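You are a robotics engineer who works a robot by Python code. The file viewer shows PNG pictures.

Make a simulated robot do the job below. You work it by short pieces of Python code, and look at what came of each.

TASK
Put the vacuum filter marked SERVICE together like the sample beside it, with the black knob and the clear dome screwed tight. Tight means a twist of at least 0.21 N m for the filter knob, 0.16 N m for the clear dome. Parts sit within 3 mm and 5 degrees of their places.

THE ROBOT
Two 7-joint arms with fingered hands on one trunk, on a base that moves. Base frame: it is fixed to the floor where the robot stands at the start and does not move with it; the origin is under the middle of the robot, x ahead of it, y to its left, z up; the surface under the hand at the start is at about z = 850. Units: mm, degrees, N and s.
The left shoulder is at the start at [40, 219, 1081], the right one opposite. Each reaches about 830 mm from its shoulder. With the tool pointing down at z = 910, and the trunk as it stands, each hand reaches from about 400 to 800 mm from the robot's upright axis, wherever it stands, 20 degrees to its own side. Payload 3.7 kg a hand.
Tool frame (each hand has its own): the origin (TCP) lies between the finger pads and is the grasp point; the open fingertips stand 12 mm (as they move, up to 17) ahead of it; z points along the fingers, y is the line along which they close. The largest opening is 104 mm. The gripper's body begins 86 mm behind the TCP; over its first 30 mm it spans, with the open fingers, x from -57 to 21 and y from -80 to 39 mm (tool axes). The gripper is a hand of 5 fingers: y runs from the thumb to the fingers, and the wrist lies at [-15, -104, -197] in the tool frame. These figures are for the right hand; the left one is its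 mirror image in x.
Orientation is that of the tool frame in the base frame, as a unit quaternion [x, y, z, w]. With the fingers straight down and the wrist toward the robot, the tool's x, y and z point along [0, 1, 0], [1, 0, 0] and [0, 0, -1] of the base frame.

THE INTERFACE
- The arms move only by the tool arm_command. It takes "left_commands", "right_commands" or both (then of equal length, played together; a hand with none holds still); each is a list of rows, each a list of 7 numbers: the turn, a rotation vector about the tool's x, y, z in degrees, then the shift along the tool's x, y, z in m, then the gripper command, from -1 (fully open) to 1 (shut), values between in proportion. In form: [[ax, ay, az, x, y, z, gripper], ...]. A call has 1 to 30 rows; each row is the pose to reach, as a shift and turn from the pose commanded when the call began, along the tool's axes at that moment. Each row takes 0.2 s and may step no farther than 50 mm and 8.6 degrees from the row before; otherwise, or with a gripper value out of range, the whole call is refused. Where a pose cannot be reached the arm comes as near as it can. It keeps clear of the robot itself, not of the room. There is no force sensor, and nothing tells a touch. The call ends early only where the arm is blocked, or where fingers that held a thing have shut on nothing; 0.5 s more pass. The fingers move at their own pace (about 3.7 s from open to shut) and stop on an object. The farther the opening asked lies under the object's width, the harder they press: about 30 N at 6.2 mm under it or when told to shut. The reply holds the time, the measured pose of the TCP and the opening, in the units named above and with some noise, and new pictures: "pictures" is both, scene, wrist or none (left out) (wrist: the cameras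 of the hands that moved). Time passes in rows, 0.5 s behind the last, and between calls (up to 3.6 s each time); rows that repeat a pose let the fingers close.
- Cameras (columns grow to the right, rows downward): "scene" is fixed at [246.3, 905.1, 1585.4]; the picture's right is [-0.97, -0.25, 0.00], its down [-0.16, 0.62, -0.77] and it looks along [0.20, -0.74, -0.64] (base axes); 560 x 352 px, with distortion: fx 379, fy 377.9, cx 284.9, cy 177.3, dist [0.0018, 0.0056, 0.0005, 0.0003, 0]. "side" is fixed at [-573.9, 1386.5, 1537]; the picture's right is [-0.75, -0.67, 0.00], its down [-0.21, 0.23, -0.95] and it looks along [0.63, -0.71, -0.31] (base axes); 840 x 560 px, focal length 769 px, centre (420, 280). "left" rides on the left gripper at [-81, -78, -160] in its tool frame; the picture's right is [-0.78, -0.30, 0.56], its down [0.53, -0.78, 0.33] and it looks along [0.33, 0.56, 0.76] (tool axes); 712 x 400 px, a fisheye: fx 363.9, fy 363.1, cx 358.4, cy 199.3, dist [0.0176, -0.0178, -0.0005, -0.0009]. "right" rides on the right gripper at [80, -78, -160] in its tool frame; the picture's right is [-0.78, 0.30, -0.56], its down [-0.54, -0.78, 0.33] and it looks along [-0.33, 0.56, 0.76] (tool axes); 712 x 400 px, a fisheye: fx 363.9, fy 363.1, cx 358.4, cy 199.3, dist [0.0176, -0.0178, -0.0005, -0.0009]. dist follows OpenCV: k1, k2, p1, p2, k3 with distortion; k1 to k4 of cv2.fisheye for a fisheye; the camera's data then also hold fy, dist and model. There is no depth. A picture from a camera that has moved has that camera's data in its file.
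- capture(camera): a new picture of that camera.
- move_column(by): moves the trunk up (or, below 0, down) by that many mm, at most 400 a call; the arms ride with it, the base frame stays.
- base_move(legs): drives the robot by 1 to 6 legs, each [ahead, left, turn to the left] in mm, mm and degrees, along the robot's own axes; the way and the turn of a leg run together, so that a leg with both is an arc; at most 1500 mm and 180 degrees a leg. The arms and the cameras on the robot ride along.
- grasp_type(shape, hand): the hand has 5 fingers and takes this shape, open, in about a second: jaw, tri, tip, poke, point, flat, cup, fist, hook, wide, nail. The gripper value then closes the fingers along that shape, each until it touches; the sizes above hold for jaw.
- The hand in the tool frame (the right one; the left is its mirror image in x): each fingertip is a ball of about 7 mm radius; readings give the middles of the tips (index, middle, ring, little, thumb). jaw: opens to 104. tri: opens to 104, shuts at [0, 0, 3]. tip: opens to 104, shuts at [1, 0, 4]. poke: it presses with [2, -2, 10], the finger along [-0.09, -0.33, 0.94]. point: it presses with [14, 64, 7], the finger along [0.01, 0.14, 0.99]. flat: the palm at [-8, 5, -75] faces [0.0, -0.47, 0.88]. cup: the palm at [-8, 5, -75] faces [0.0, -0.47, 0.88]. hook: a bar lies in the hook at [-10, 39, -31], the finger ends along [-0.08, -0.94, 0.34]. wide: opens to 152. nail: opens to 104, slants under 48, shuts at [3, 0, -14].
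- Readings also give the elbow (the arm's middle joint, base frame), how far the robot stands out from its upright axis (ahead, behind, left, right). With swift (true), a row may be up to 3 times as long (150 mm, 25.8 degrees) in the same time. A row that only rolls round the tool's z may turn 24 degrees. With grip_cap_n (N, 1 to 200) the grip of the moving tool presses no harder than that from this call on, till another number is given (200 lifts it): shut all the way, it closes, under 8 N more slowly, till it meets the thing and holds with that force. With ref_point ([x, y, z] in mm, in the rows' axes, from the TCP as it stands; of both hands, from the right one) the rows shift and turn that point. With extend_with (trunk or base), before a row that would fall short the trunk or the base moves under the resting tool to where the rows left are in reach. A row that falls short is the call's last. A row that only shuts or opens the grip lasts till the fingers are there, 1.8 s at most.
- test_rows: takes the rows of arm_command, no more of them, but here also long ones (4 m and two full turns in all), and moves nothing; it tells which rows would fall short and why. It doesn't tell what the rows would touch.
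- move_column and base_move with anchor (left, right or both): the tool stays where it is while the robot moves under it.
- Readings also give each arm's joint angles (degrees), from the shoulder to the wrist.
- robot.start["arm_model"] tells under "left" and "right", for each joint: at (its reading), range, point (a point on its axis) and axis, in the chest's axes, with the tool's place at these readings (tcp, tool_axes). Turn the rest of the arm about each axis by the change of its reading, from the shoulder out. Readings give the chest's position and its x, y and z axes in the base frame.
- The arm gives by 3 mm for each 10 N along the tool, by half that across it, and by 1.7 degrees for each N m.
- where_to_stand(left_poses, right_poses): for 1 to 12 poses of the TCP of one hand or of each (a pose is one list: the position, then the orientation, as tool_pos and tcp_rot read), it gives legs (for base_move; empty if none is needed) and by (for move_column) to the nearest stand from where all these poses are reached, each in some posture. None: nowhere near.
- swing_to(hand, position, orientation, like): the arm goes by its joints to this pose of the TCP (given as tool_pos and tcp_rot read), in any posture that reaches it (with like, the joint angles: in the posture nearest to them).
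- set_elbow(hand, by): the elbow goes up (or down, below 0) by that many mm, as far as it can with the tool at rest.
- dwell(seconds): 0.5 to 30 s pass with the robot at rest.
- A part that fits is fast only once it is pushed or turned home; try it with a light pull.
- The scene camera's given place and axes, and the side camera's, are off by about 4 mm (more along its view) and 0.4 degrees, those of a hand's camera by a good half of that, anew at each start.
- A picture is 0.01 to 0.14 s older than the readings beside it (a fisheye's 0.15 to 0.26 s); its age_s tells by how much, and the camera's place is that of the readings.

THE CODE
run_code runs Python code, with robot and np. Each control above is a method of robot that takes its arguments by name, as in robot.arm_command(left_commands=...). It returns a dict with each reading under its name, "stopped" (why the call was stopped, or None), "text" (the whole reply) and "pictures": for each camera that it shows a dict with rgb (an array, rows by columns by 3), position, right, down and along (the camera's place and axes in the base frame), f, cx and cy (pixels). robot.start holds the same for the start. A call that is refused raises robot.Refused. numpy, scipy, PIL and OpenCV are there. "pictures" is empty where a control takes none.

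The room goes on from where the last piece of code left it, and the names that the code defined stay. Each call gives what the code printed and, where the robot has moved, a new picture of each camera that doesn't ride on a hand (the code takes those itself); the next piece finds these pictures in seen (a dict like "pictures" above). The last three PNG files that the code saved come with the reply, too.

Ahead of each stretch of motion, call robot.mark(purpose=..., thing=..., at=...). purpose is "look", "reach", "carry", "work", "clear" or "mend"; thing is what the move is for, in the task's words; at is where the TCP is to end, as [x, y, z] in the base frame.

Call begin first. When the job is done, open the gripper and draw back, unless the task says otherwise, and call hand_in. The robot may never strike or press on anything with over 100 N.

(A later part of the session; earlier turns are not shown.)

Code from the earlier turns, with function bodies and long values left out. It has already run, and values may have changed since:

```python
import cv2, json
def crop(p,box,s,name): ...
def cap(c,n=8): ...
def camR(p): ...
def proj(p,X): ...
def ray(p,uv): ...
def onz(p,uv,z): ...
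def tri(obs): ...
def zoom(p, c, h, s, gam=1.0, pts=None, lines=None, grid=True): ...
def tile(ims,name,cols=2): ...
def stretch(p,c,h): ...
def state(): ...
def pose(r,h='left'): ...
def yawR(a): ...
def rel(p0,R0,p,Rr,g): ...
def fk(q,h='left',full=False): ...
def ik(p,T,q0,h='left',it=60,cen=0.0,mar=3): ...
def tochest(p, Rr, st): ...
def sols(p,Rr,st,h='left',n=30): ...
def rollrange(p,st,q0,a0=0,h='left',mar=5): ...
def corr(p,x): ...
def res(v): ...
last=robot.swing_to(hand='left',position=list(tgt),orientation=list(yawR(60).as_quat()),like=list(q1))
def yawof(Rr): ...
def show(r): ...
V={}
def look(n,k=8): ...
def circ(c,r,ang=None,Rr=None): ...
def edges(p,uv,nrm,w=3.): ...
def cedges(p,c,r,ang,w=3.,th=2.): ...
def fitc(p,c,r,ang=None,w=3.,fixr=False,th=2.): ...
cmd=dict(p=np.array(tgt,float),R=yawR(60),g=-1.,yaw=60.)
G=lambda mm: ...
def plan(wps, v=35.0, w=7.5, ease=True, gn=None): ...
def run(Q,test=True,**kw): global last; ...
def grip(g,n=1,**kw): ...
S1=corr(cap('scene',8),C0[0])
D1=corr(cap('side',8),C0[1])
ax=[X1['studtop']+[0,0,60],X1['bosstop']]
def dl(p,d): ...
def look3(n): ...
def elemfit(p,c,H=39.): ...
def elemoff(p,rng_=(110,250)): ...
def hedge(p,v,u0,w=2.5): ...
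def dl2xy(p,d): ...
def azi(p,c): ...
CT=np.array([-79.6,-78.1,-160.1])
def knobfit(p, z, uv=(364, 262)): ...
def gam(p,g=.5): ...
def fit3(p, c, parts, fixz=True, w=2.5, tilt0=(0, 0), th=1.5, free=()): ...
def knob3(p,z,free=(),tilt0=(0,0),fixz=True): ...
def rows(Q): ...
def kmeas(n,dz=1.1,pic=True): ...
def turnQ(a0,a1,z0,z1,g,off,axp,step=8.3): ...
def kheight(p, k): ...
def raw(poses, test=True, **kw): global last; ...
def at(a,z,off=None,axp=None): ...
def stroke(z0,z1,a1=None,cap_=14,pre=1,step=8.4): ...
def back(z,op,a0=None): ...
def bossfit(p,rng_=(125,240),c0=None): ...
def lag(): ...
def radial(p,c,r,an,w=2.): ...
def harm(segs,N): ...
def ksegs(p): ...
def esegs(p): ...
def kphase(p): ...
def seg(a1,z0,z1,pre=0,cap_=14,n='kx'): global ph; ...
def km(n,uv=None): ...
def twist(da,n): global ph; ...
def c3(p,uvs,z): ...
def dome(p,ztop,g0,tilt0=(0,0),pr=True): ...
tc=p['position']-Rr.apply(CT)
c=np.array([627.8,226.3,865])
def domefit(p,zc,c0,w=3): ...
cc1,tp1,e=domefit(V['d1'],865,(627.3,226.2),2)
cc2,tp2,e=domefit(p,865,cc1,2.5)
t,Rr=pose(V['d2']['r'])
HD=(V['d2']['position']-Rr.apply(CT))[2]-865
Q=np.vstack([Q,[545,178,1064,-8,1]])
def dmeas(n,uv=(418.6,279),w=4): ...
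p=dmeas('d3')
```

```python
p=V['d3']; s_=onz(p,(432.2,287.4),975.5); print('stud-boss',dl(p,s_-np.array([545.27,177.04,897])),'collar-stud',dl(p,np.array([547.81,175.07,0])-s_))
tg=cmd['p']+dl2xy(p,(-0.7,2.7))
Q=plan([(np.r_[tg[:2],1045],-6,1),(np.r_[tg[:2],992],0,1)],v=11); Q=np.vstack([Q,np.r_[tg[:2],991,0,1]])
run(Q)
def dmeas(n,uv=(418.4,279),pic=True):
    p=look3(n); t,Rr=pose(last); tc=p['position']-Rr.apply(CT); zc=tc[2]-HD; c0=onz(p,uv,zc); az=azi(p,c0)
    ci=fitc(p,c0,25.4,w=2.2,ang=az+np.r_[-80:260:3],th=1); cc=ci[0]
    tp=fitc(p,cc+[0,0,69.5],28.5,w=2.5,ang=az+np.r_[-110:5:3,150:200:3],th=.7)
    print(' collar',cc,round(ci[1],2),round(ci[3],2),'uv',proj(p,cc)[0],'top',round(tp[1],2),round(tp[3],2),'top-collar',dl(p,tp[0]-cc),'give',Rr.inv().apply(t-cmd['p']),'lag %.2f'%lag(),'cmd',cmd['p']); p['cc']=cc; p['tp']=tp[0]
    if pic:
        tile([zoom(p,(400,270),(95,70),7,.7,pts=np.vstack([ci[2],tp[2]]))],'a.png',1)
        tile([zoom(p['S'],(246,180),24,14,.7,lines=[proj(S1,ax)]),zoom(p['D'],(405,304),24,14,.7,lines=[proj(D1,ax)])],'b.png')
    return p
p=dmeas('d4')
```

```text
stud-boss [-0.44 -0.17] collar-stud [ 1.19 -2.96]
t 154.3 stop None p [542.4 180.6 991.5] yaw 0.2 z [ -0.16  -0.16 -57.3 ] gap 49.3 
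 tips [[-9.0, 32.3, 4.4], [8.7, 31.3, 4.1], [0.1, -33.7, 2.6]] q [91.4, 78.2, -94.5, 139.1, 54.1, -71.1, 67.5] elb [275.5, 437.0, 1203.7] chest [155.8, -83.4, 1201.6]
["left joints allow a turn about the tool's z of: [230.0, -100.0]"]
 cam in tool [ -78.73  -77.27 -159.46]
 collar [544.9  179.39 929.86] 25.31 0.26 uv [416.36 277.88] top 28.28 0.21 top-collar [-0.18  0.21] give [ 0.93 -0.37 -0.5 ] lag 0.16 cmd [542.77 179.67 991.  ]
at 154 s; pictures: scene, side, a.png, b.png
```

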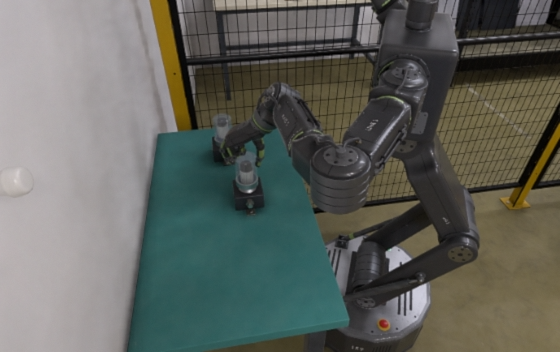

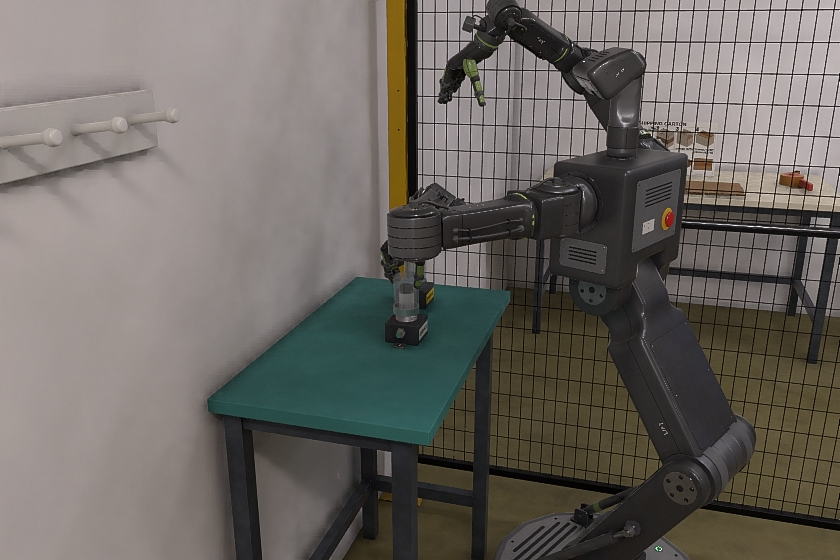

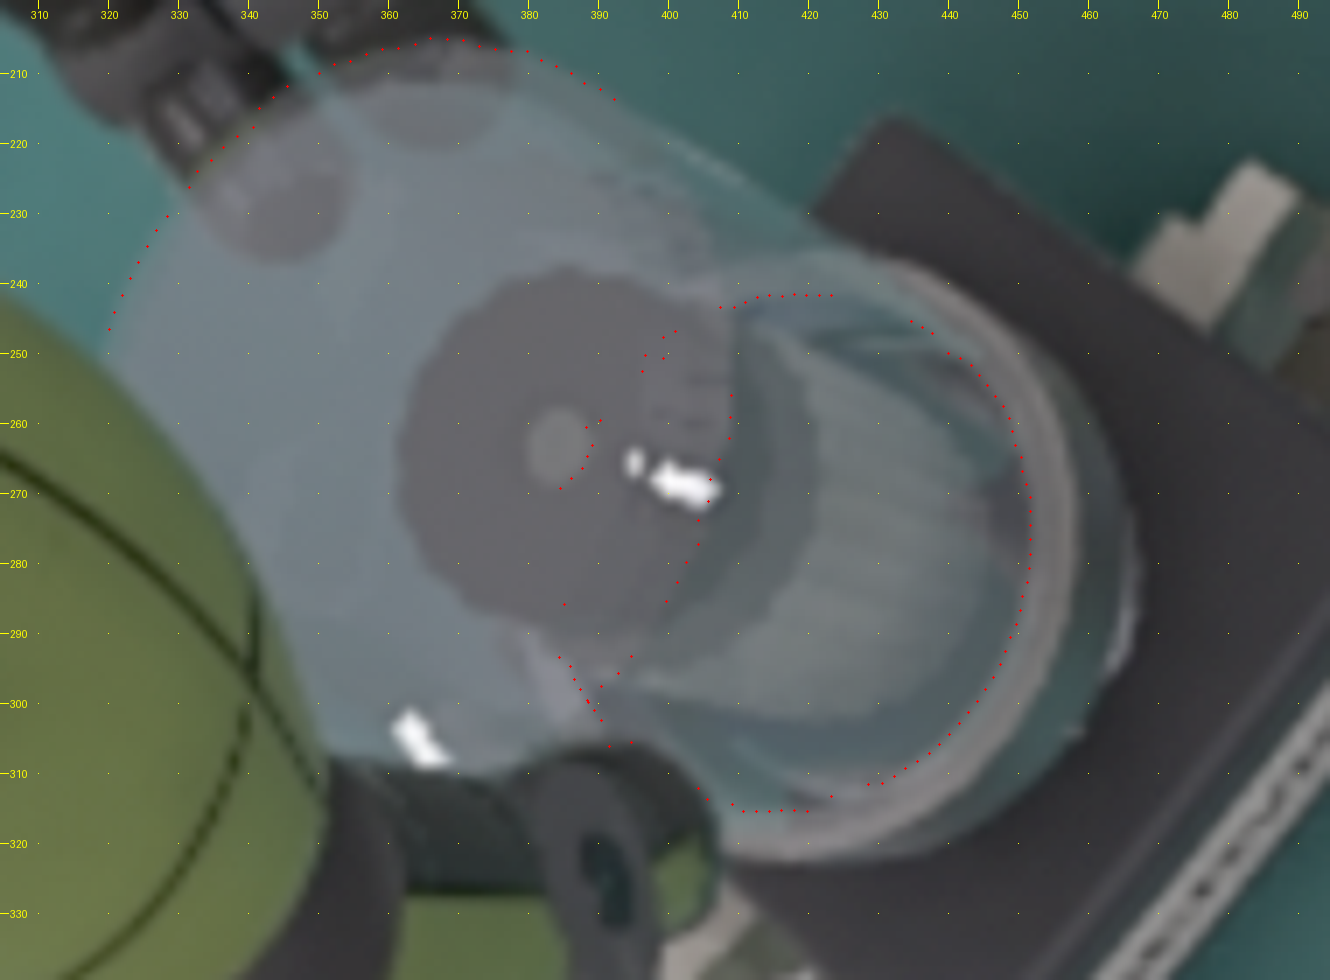

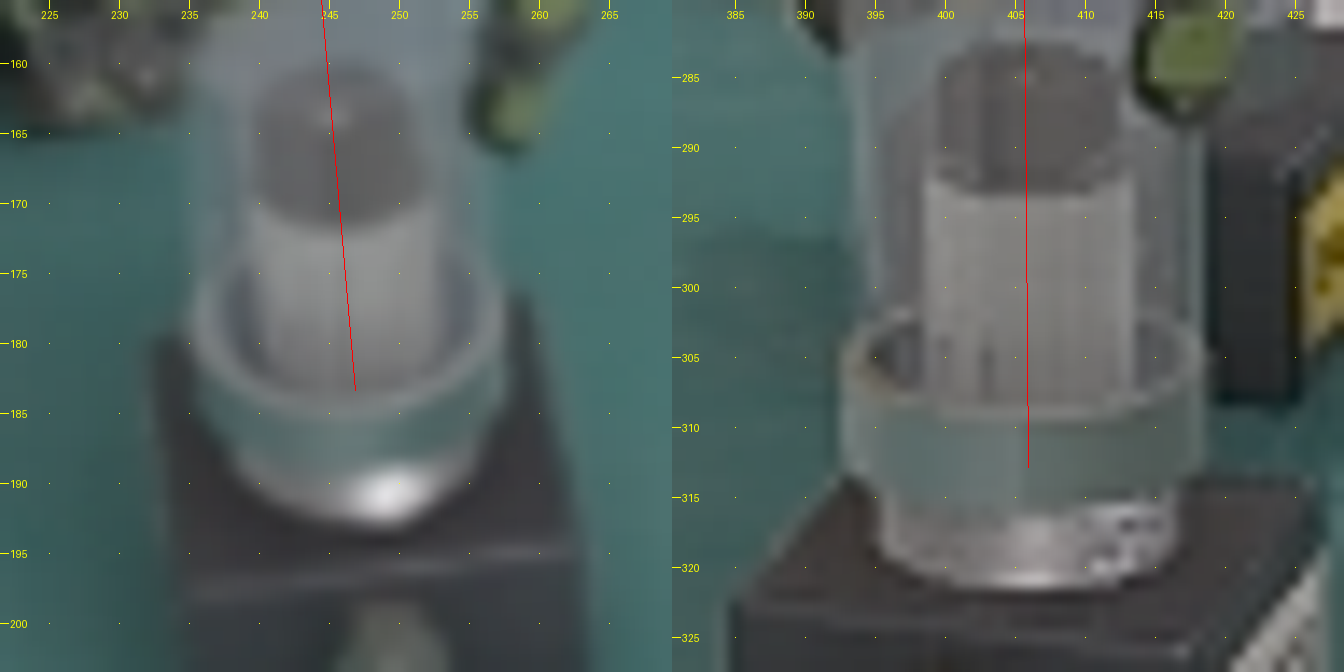

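```python
p=V['d4']; cuv=proj(V['d2'],cc2)[0]; tuv=proj(V['d2'],tp2)[0]; print(cuv,proj(V['d3'],[547.81,175.07,1002.31]),tuv)
cc=onz(p,cuv,p['cc'][2]); s_=fitc(p,onz(p,(384.6,263.4),975.5),3.3,w=1.5,th=.5); print(s_[0],s_[1],'collar-stud',dl(p,cc-s_[0]),'top-stud',dl(p,p['tp']-s_[0]))
Dq,Sq=p['D'],p['S']
print('side',(hedge(Dq,range(305,313),392.6,1.5)+hedge(Dq,range(303,308),418.7,1.5))/2,(hedge(Dq,[317,318],395.2,1.5)+hedge(Dq,[316,317,318],416.5,1.5))/2)
print('scene',(hedge(Sq,[181,182,183],235.3,1.5)+hedge(Sq,[180,181,182],257.8,1.5))/2)
```

```text
[416.29 277.99] [[416.52 277.8 ]] [359.04 257.75]
[545.66 177.86 975.5 ] 3.0049584849094386 collar-stud [0.54 1.72] top-stud [0.34 1.83]
side 405.6425 405.8833333333333
scene 246.7166666666667
at 154 s; pictures: none, as the robot has not moved
```

```python
tg=cmd['p']+dl2xy(V['d4'],(-0.45,-1.4))
run(np.array([np.r_[tg[:2],z_,0,1] for z_ in (990,988.5,987,985.5,984,982.5,981.5)]))
def dm2(n,pic=True):
    p=dmeas(n,uv=(416.3,278),pic=pic)
    g=np.log(p['rgb'].astype(np.float32).mean(2)); d=cv2.GaussianBlur(g,(0,0),3)-cv2.GaussianBlur(g,(0,0),5)
    u0,v0=np.round(proj(p,np.r_[p['tp'][:2],975.5])[0]).astype(int); w=d[v0-5:v0+6,u0-5:u0+6]; i,j=np.unravel_index(w.argmax(),w.shape)
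    s_=fitc(p,onz(p,(u0-5+j,v0-5+i),975.5),3.1,w=1.5,th=.4); p['st']=s_[0]
    u=p['tp']-p['position']; sl=np.hypot(u[0],u[1])/-u[2]; p['zt']=p['tp'][2]+dl(p,p['tp']-s_[0])[0]/sl
    print(' stud',s_[0],round(s_[1],2),'collar-stud',dl(p,p['cc']-s_[0]),'top-stud',dl(p,p['tp']-s_[0]),'top z if on axis %.2f'%p['zt']); return p
p=dm2('d5')
```

```text
t 156.0 stop None p [544.4 177.8 980.9] yaw 0.2 z [ -0.33  -0.16 -57.3 ] gap 49.3 
 tips [[-9.1, 30.5, 3.8], [8.7, 31.3, 4.1], [0.1, -33.7, 2.6]] q [89.9, 77.6, -95.2, 138.8, 51.9, -70.4, 68.6] elb [281.5, 438.6, 1202.6] chest [155.7, -83.1, 1201.6]
["left joints allow a turn about the tool's z of: [230.0, -100.0]"]
 cam in tool [ -78.53  -79.33 -160.23]
 collar [545.06 178.25 920.04] 25.3 0.24 uv [415.41 279.19] top 28.34 0.16 top-collar [-0.49 -0.53] give [-0.55  0.98  0.6 ] lag 0.16 cmd [543.42 178.35 981.5 ]
code68:6: RuntimeWarning: divide by zero encountered in log
  g=np.log(p['rgb'].astype(np.float32).mean(2)); d=cv2.GaussianBlur(g,(0,0),3)-cv2.GaussianBlur(g,(0,0),5)
code68:6: RuntimeWarning: invalid value encountered in subtract
  g=np.log(p['rgb'].astype(np.float32).mean(2)); d=cv2.GaussianBlur(g,(0,0),3)-cv2.GaussianBlur(g,(0,0),5)
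 stud [545.02 178.35 975.5 ] 3.0 collar-stud [-0.05 -0.1 ] top-stud [-0.54 -0.63] top z if on axis 988.81
at 156 s; pictures: scene, side, a.png, b.png
```

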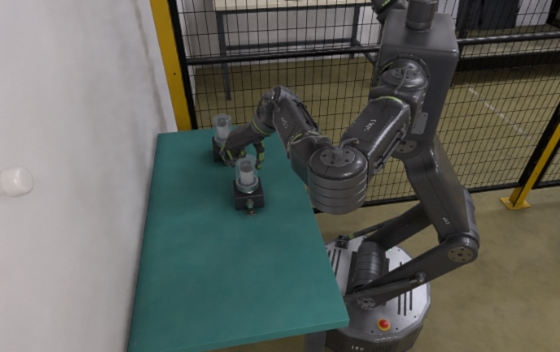

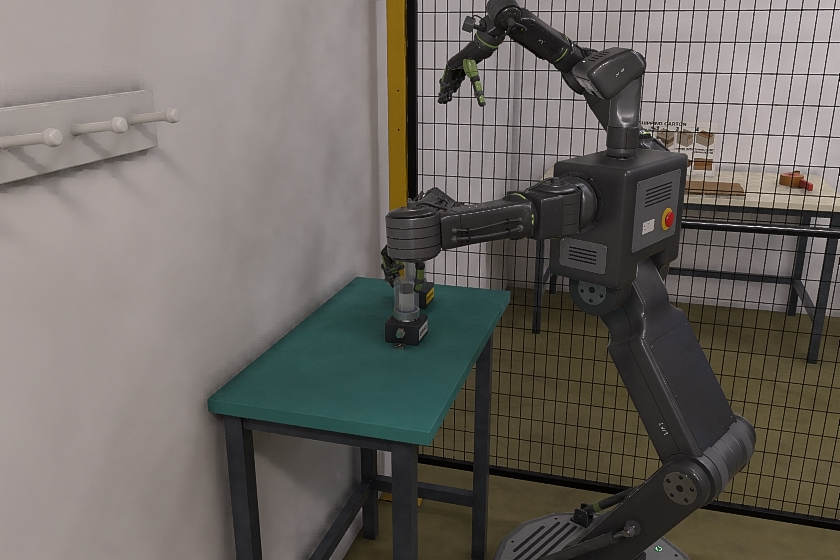

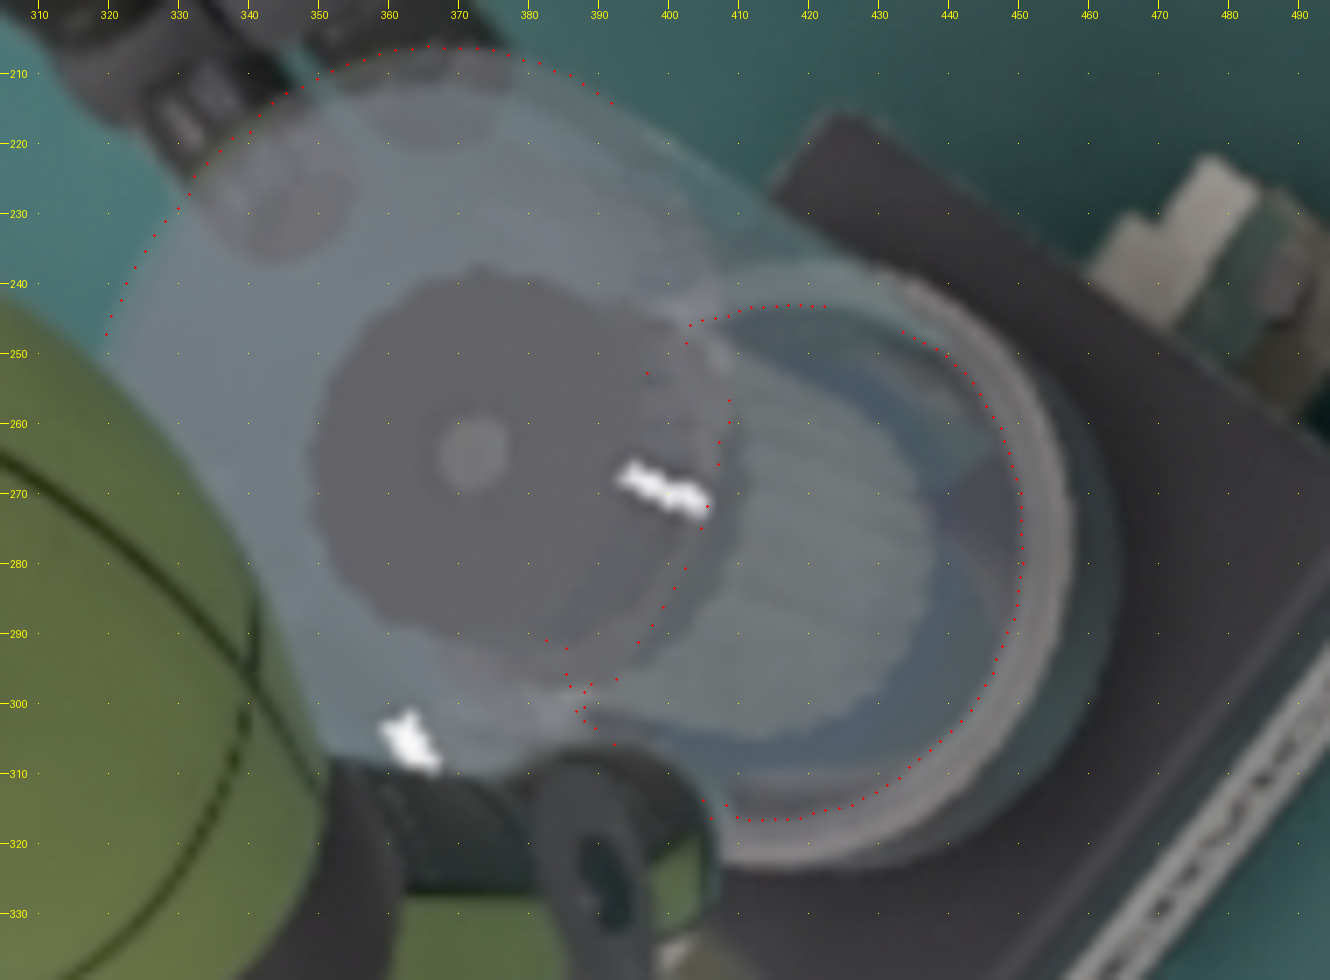

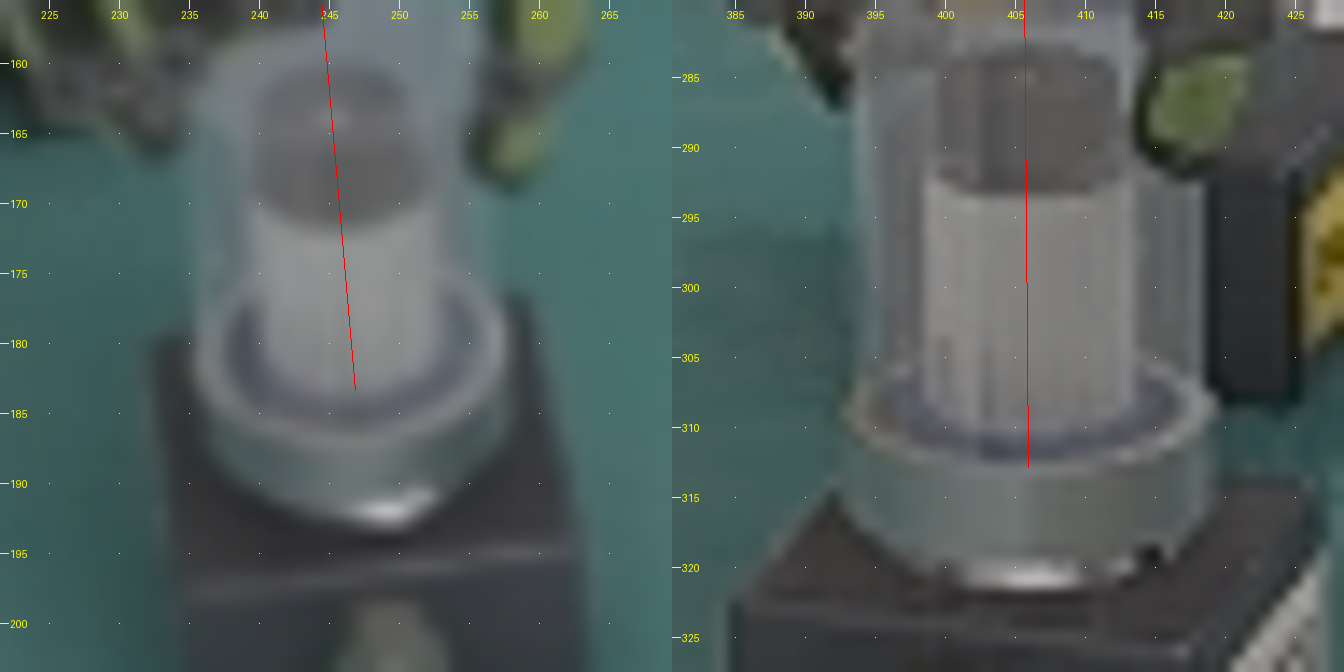

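```python
run(np.array([np.r_[543.4,178.5,z_,0,1] for z_ in (980.3,979.2,978.5)]))
p=dm2('d6')
def sidez(p):
    q=p['D']; us=np.arange(399,413); e,s=edges(q,np.array([[u,312.7+p.get('dv',0)-((u-405.8)/13)**2*2] for u in us],float),np.array([[0,1.]]*len(us)),2); return e[:,1].mean()
```

```text
t 156.9 stop None p [544.1 177.8 980.5] yaw 0.2 z [  0.    -0.16 -57.3 ] gap 49.3 
 tips [[-9.0, 31.6, 3.8], [8.7, 31.3, 4.1], [0.9, -33.9, 3.4]] q [89.7, 77.6, -95.2, 138.8, 51.6, -70.2, 68.6] elb [280.2, 436.8, 1202.1] chest [153.2, -84.2, 1201.7]
["left joints allow a turn about the tool's z of: [230.0, -100.0]"]
 cam in tool [ -78.73  -78.72 -160.88]
 collar [545.32 177.54 920.28] 25.45 0.16 uv [415.43 278.4 ] top 28.45 0.19 top-collar [-0.16 -0.18] give [-0.71  0.7  -2.  ] lag 0.16 cmd [543.4 178.5 978.5]
 stud [545.46 177.68 975.5 ] 3.01 collar-stud [-0.2   0.01] top-stud [-0.36 -0.17] top z if on axis 989.29
at 157 s; pictures: scene, side, a.png, b.png
```

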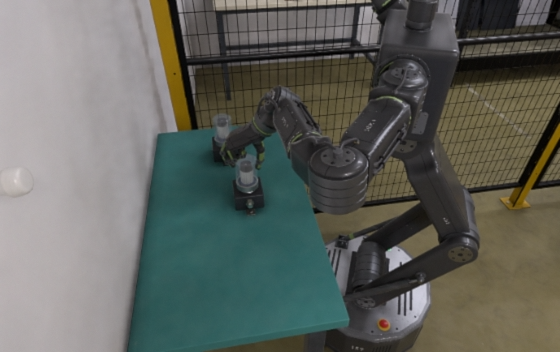

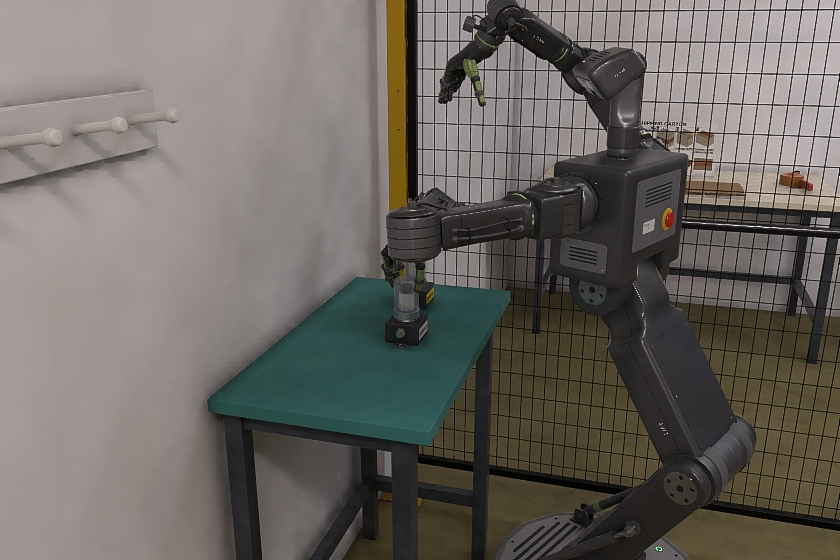

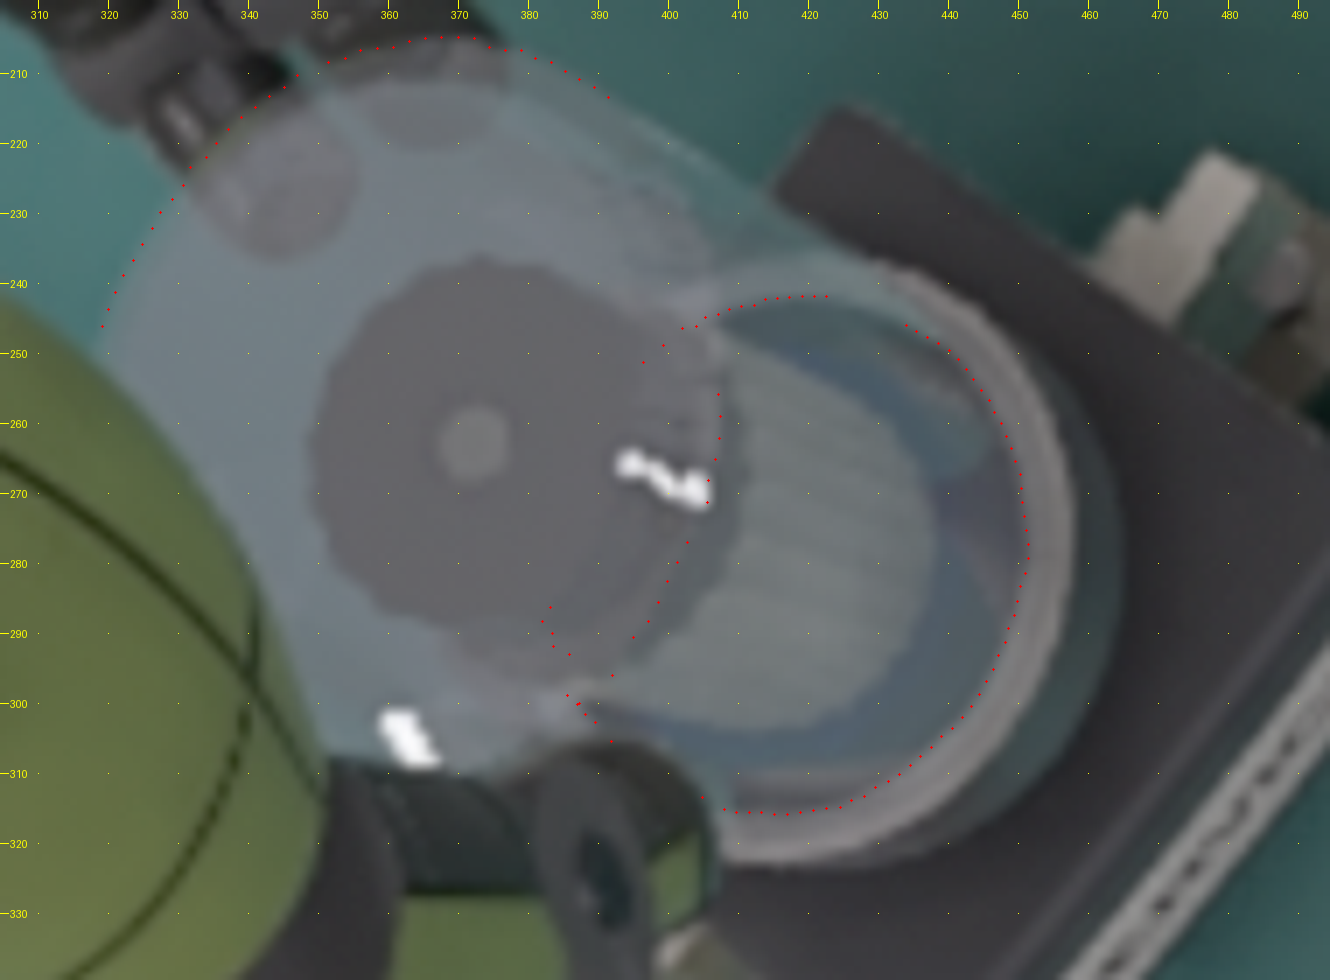

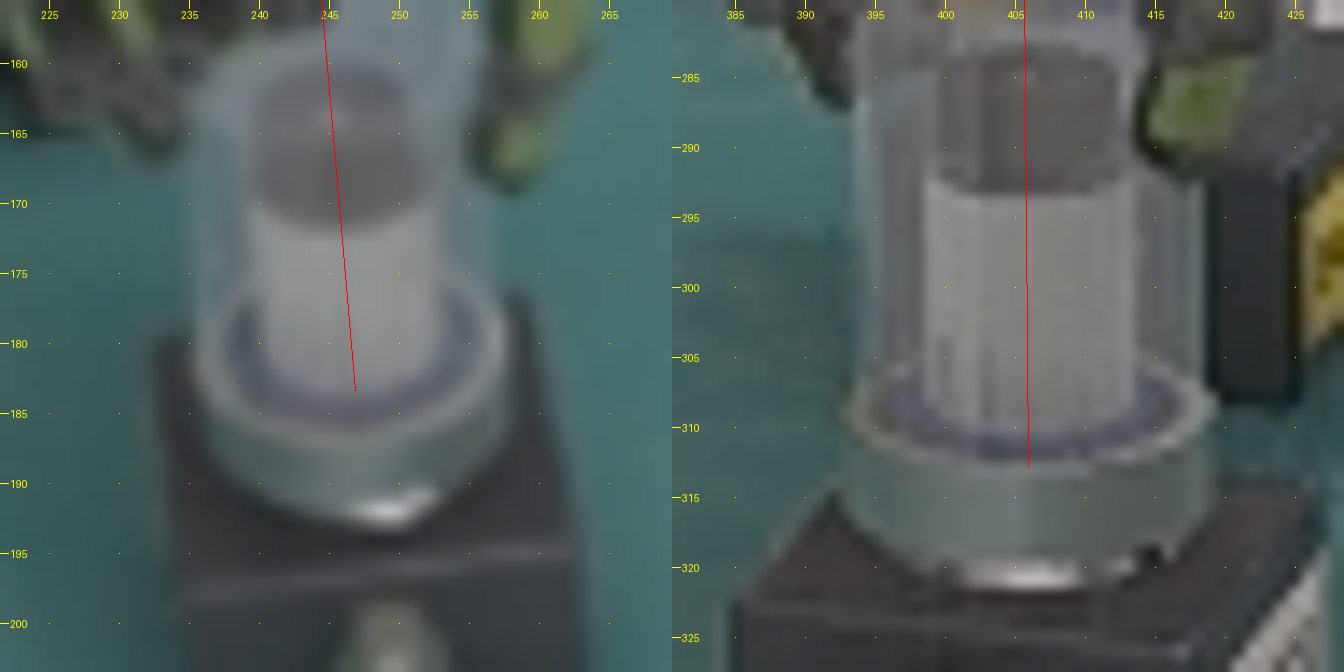

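```python
import warnings; warnings.filterwarnings('ignore')
robot.mark(purpose='work',thing='screw the clear dome tight',at=[544,178,974])
AX=np.array([543.8,178.1,0]); OFF=np.array([0,-0.3,0])
ok=stroke(978.7,978.2,a1=-80,pre=0,cap_=12); p=dm2('d7',pic=False)
if ok and abs(lag())<.4 and np.linalg.norm((pose(last)[0]-cmd['p'])[:2])<3.5:
    stroke(978.2,977.8,a1=-160,pre=0,cap_=12); p=dm2('d8')
print([sidez(V[n]) for n in ('d5','d6','d7','d8') if n in V])
```

```text
t 159.2 stop None p [544.1 176.9 981. ] yaw -79.8 z [ -0.09  -0.36 -57.3 ] gap 49.2 
 tips [[-8.0, 30.6, 3.8], [8.7, 31.3, 4.1], [-0.1, -33.5, 2.5]] q [86.9, 75.7, -91.2, 111.2, 116.6, -61.1, -52.7] elb [290.8, 433.6, 1198.5] chest [154.9, -83.3, 1203.4]
["left joints allow a turn about the tool's z of: [150.0, -180.0]"]
 cam in tool [ -79.98  -79.05 -159.56]
 collar [542.42 175.79 919.46] 25.51 0.2 uv [416.46 278.94] top 28.59 0.17 top-collar [0.23 0.18] give [ 0.08  0.95 -2.79] lag 0.21 cmd [543.85 177.8  978.2 ]
 stud [542.79 175.85 975.5 ] 3.05 collar-stud [-0.28 -0.25] top-stud [-0.05 -0.07] top z if on axis 988.89
t 161.5 stop None p [543.4 176.3 979.5] yaw -160.0 z [  0.22  -0.29 -57.3 ] gap 49.3 
 tips [[-7.9, 32.3, 4.1], [8.7, 31.3, 4.1], [0.5, -33.0, 3.3]] q [90.0, 51.4, -93.9, 90.9, 122.4, -104.2, -117.5] elb [405.3, 367.6, 1199.0] chest [155.4, -86.5, 1199.2]
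["left joints allow a turn about the tool's z of: [70.0, -260.0]"]
 cam in tool [ -81.7   -78.57 -160.86]
 collar [540.37 178.85 919.25] 25.34 0.19 uv [416.38 278.15] top 28.82 0.14 top-collar [0.35 0.07] give [ 1.56  0.69 -1.69] lag 0.04 cmd [543.52 178.   977.8 ]
 stud [540.22 178.58 975.5 ] 3.03 collar-stud [-0.31  0.04] top-stud [0.04 0.11] top z if on axis 988.80
[np.float64(311.4066272189349), np.float64(311.75662721893497), np.float64(311.07805579036346), np.float64(311.13519864750634)]
at 161 s; pictures: scene, side, a.png, b.png
```

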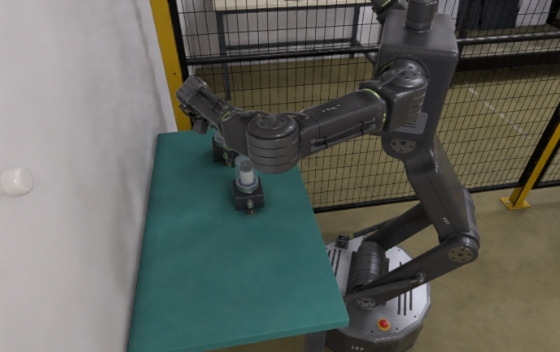

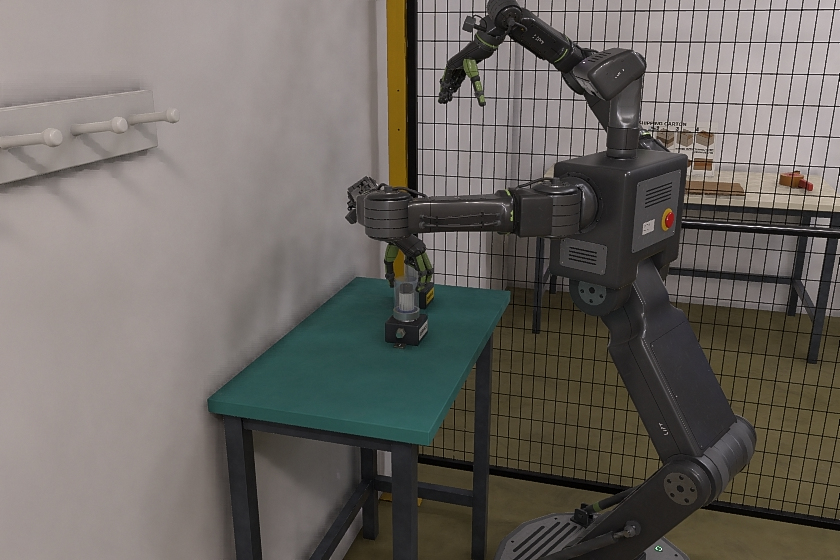

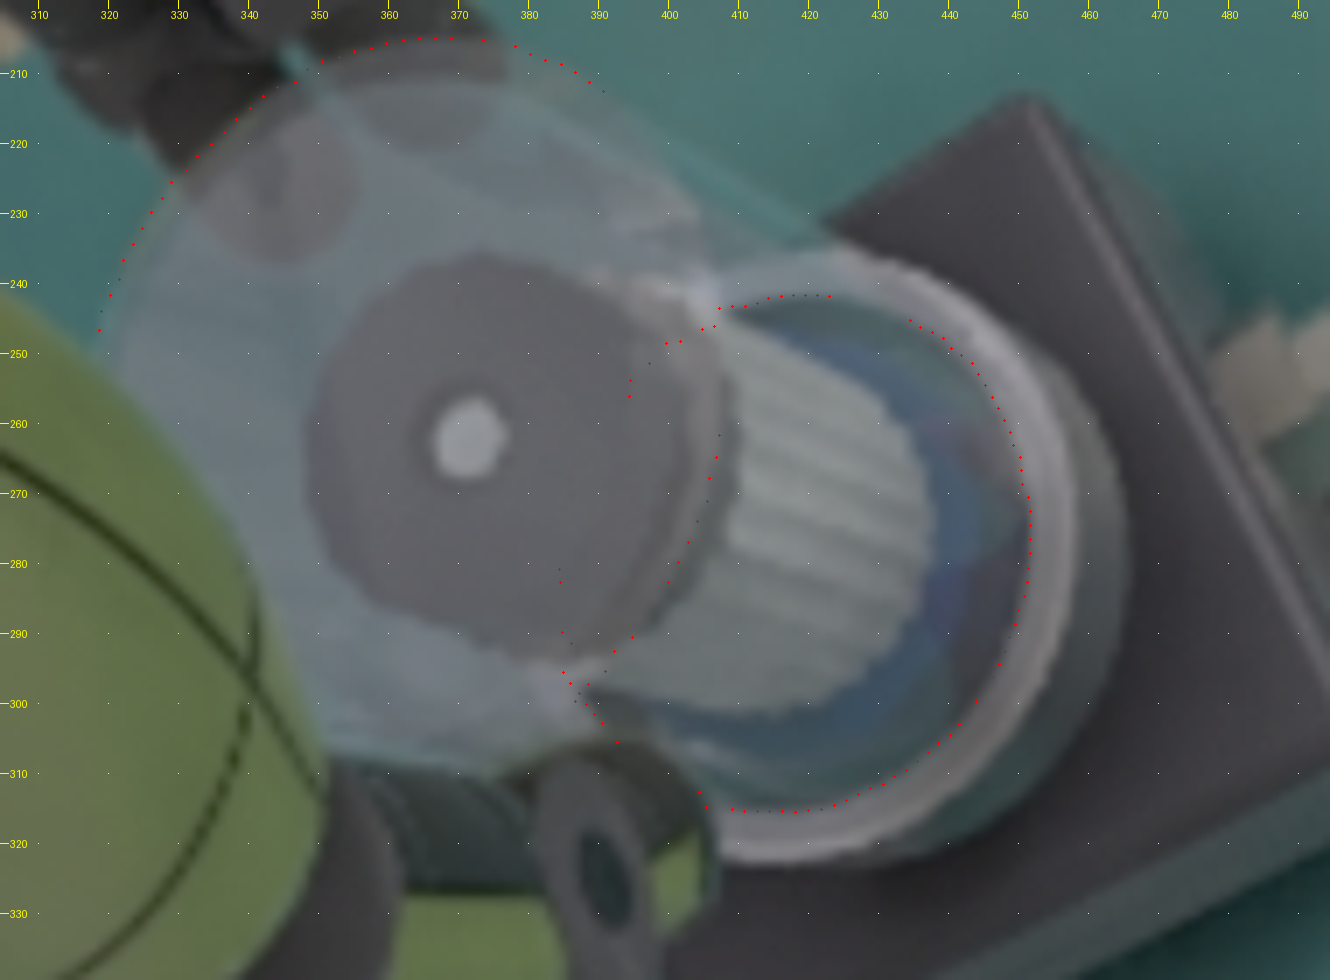

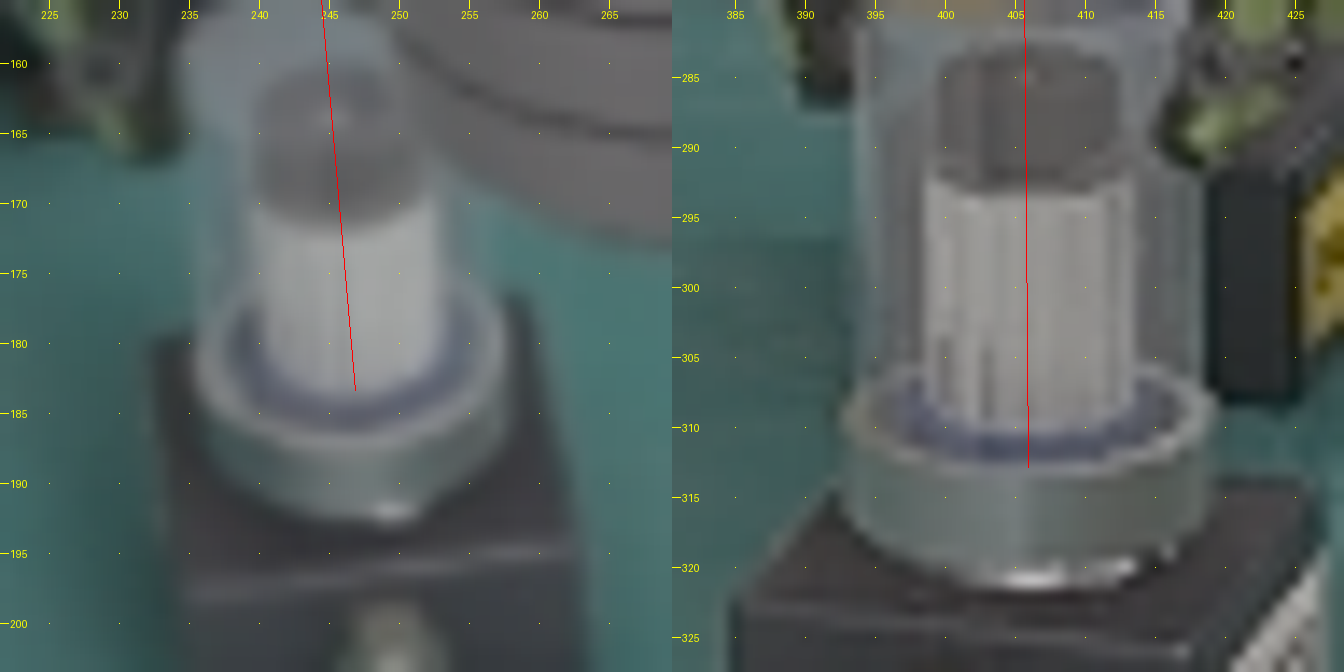

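```python
q=V['s0']; c_,r_=c3(q,[(469.5,55),(494,73.3),(525.3,50),(520,35)],914); a=fitc(q,c_,r_,w=1.5,ang=azi(q,c_)+np.r_[80:280:4]); ks=onz(q,(476,6.3),975.5); u=a[0]-q['position']; uh=u[:2]/np.hypot(*u[:2])
print('sample collar',a[0],a[1],'stud',ks,'collar z if on axis',914+((a[0]-ks)[:2]@uh)/(np.hypot(*u[:2])/-u[2]))
def resist():
    f=np.array(last['left_fingertips']); tw=(f[0,0]+f[1,0])/2-f[4,0]; gv=np.linalg.norm((pose(last)[0]-cmd['p'])[:2])
    print('   lag %.2f twist %.1f give %.1f'%(lag(),tw,gv)); return lag()>.35 or abs(tw)>2.2 or gv>3.5
z=979.3; A0,A1=10,-160
for i in range(2):
    if not back(z,66): break
    p=dm2('db%d'%i,pic=False)
    if not stroke(z,z-1.0,pre=2,cap_=10): break
    p=dm2('ds%d'%i); z-=0.8
    if resist(): print('resists'); break
```

```text
sample collar [685.23 -10.41 914.  ] 30.054403319221233 stud [685.81 -10.8  975.5 ] collar z if on axis 913.2823838926982
t 164.8 stop None p [545.1 178.8 980.1] yaw 10.2 z [  0.25  -0.06 -57.3 ] gap 67.4 
 tips [[-8.3, 39.4, 3.7], [8.7, 39.7, 4.3], [0.2, -41.6, 2.8]] q [89.0, 73.8, -95.6, 139.9, 47.9, -78.6, 81.7] elb [297.7, 431.7, 1201.2] chest [155.7, -85.5, 1202.7]
 cam in tool [ -80.87  -77.6  -158.88]
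 collar [546.47 177.45 917.88] 24.92 0.33 uv [415.19 281.21] top 28.57 0.21 top-collar [0.76 0.16] give [ 0.46  1.11 -0.8 ] lag 0.23 cmd [544.1  178.15 979.3 ]
 stud [546.25 177.67 975.5 ] 2.95 collar-stud [-0.06 -0.3 ] top-stud [ 0.69 -0.14] top z if on axis 988.31
t 170.6 stop None p [543.5 178.6 978.7] yaw -159.8 z [ -0.4   -0.56 -57.29] gap 49.0 
 tips [[-8.6, 30.9, 4.0], [9.4, 31.1, 4.0], [0.3, -34.0, 2.4]] q [89.0, 51.4, -93.2, 90.6, 122.1, -104.4, -117.7] elb [404.3, 369.7, 1194.9] chest [156.1, -84.3, 1202.0]
["left joints allow a turn about the tool's z of: [70.0, -260.0]"]
 cam in tool [ -80.99  -77.13 -159.03]
 collar [540.21 179.57 916.63] 25.34 0.23 uv [415.15 279.38] top 28.82 0.15 top-collar [0.62 0.41] give [-0.57 -0.19 -0.41] lag 0.20 cmd [543.52 178.   978.3 ]
 stud [540.8  180.08 975.5 ] 3.05 collar-stud [ 0.7  -0.35] top-stud [1.32 0.06] top z if on axis 987.86
   lag 0.20 twist 0.1 give 0.6
t 174.0 stop None p [545.5 178.6 977.7] yaw 10.4 z [  0.25  -0.06 -57.3 ] gap 65.5 
 tips [[-9.0, 40.1, 4.4], [9.6, 40.3, 4.0], [0.3, -41.2, 3.1]] q [90.8, 73.7, -97.8, 139.9, 47.7, -78.2, 82.2] elb [302.8, 430.4, 1199.8] chest [155.5, -84.0, 1203.1]
 cam in tool [ -79.63  -78.44 -161.48]
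 collar [545.99 178.37 918.08] 24.88 0.35 uv [415.62 281.15] top 28.95 0.22 top-collar [0.79 0.25] give [0.19 1.46 0.81] lag 0.39 cmd [544.1  178.15 978.5 ]
 stud [546.43 179.28 975.5 ] 3.1 collar-stud [-1.   -0.15] top-stud [-0.21  0.1 ] top z if on axis 987.30
t 179.9 stop None p [543.3 175.7 976.4] yaw -160.2 z [ -0.04  -0.25 -57.3 ] gap 48.8 
 tips [[-9.1, 31.3, 3.9], [8.6, 31.2, 3.7], [1.3, -33.7, 2.8]] q [90.2, 51.4, -95.0, 90.9, 122.3, -103.6, -118.3] elb [407.0, 371.1, 1201.5] chest [155.5, -84.9, 1200.3]
["left joints allow a turn about the tool's z of: [70.0, -260.0]"]
 cam in tool [ -82.76  -79.51 -160.  ]
 collar [541.42 178.05 915.29] 25.52 0.31 uv [414.91 278.79] top 29.53 0.21 top-collar [0.65 0.24] give [2.08 0.98 1.11] lag -0.21 cmd [543.52 178.   977.5 ]
 stud [541.46 178.69 975.5 ] 3.08 collar-stud [0.6  0.22] top-stud [1.26 0.47] top z if on axis 986.44
   lag -0.21 twist -1.6 give 2.3
at 180 s; pictures: scene, side, a.png, b.png
```

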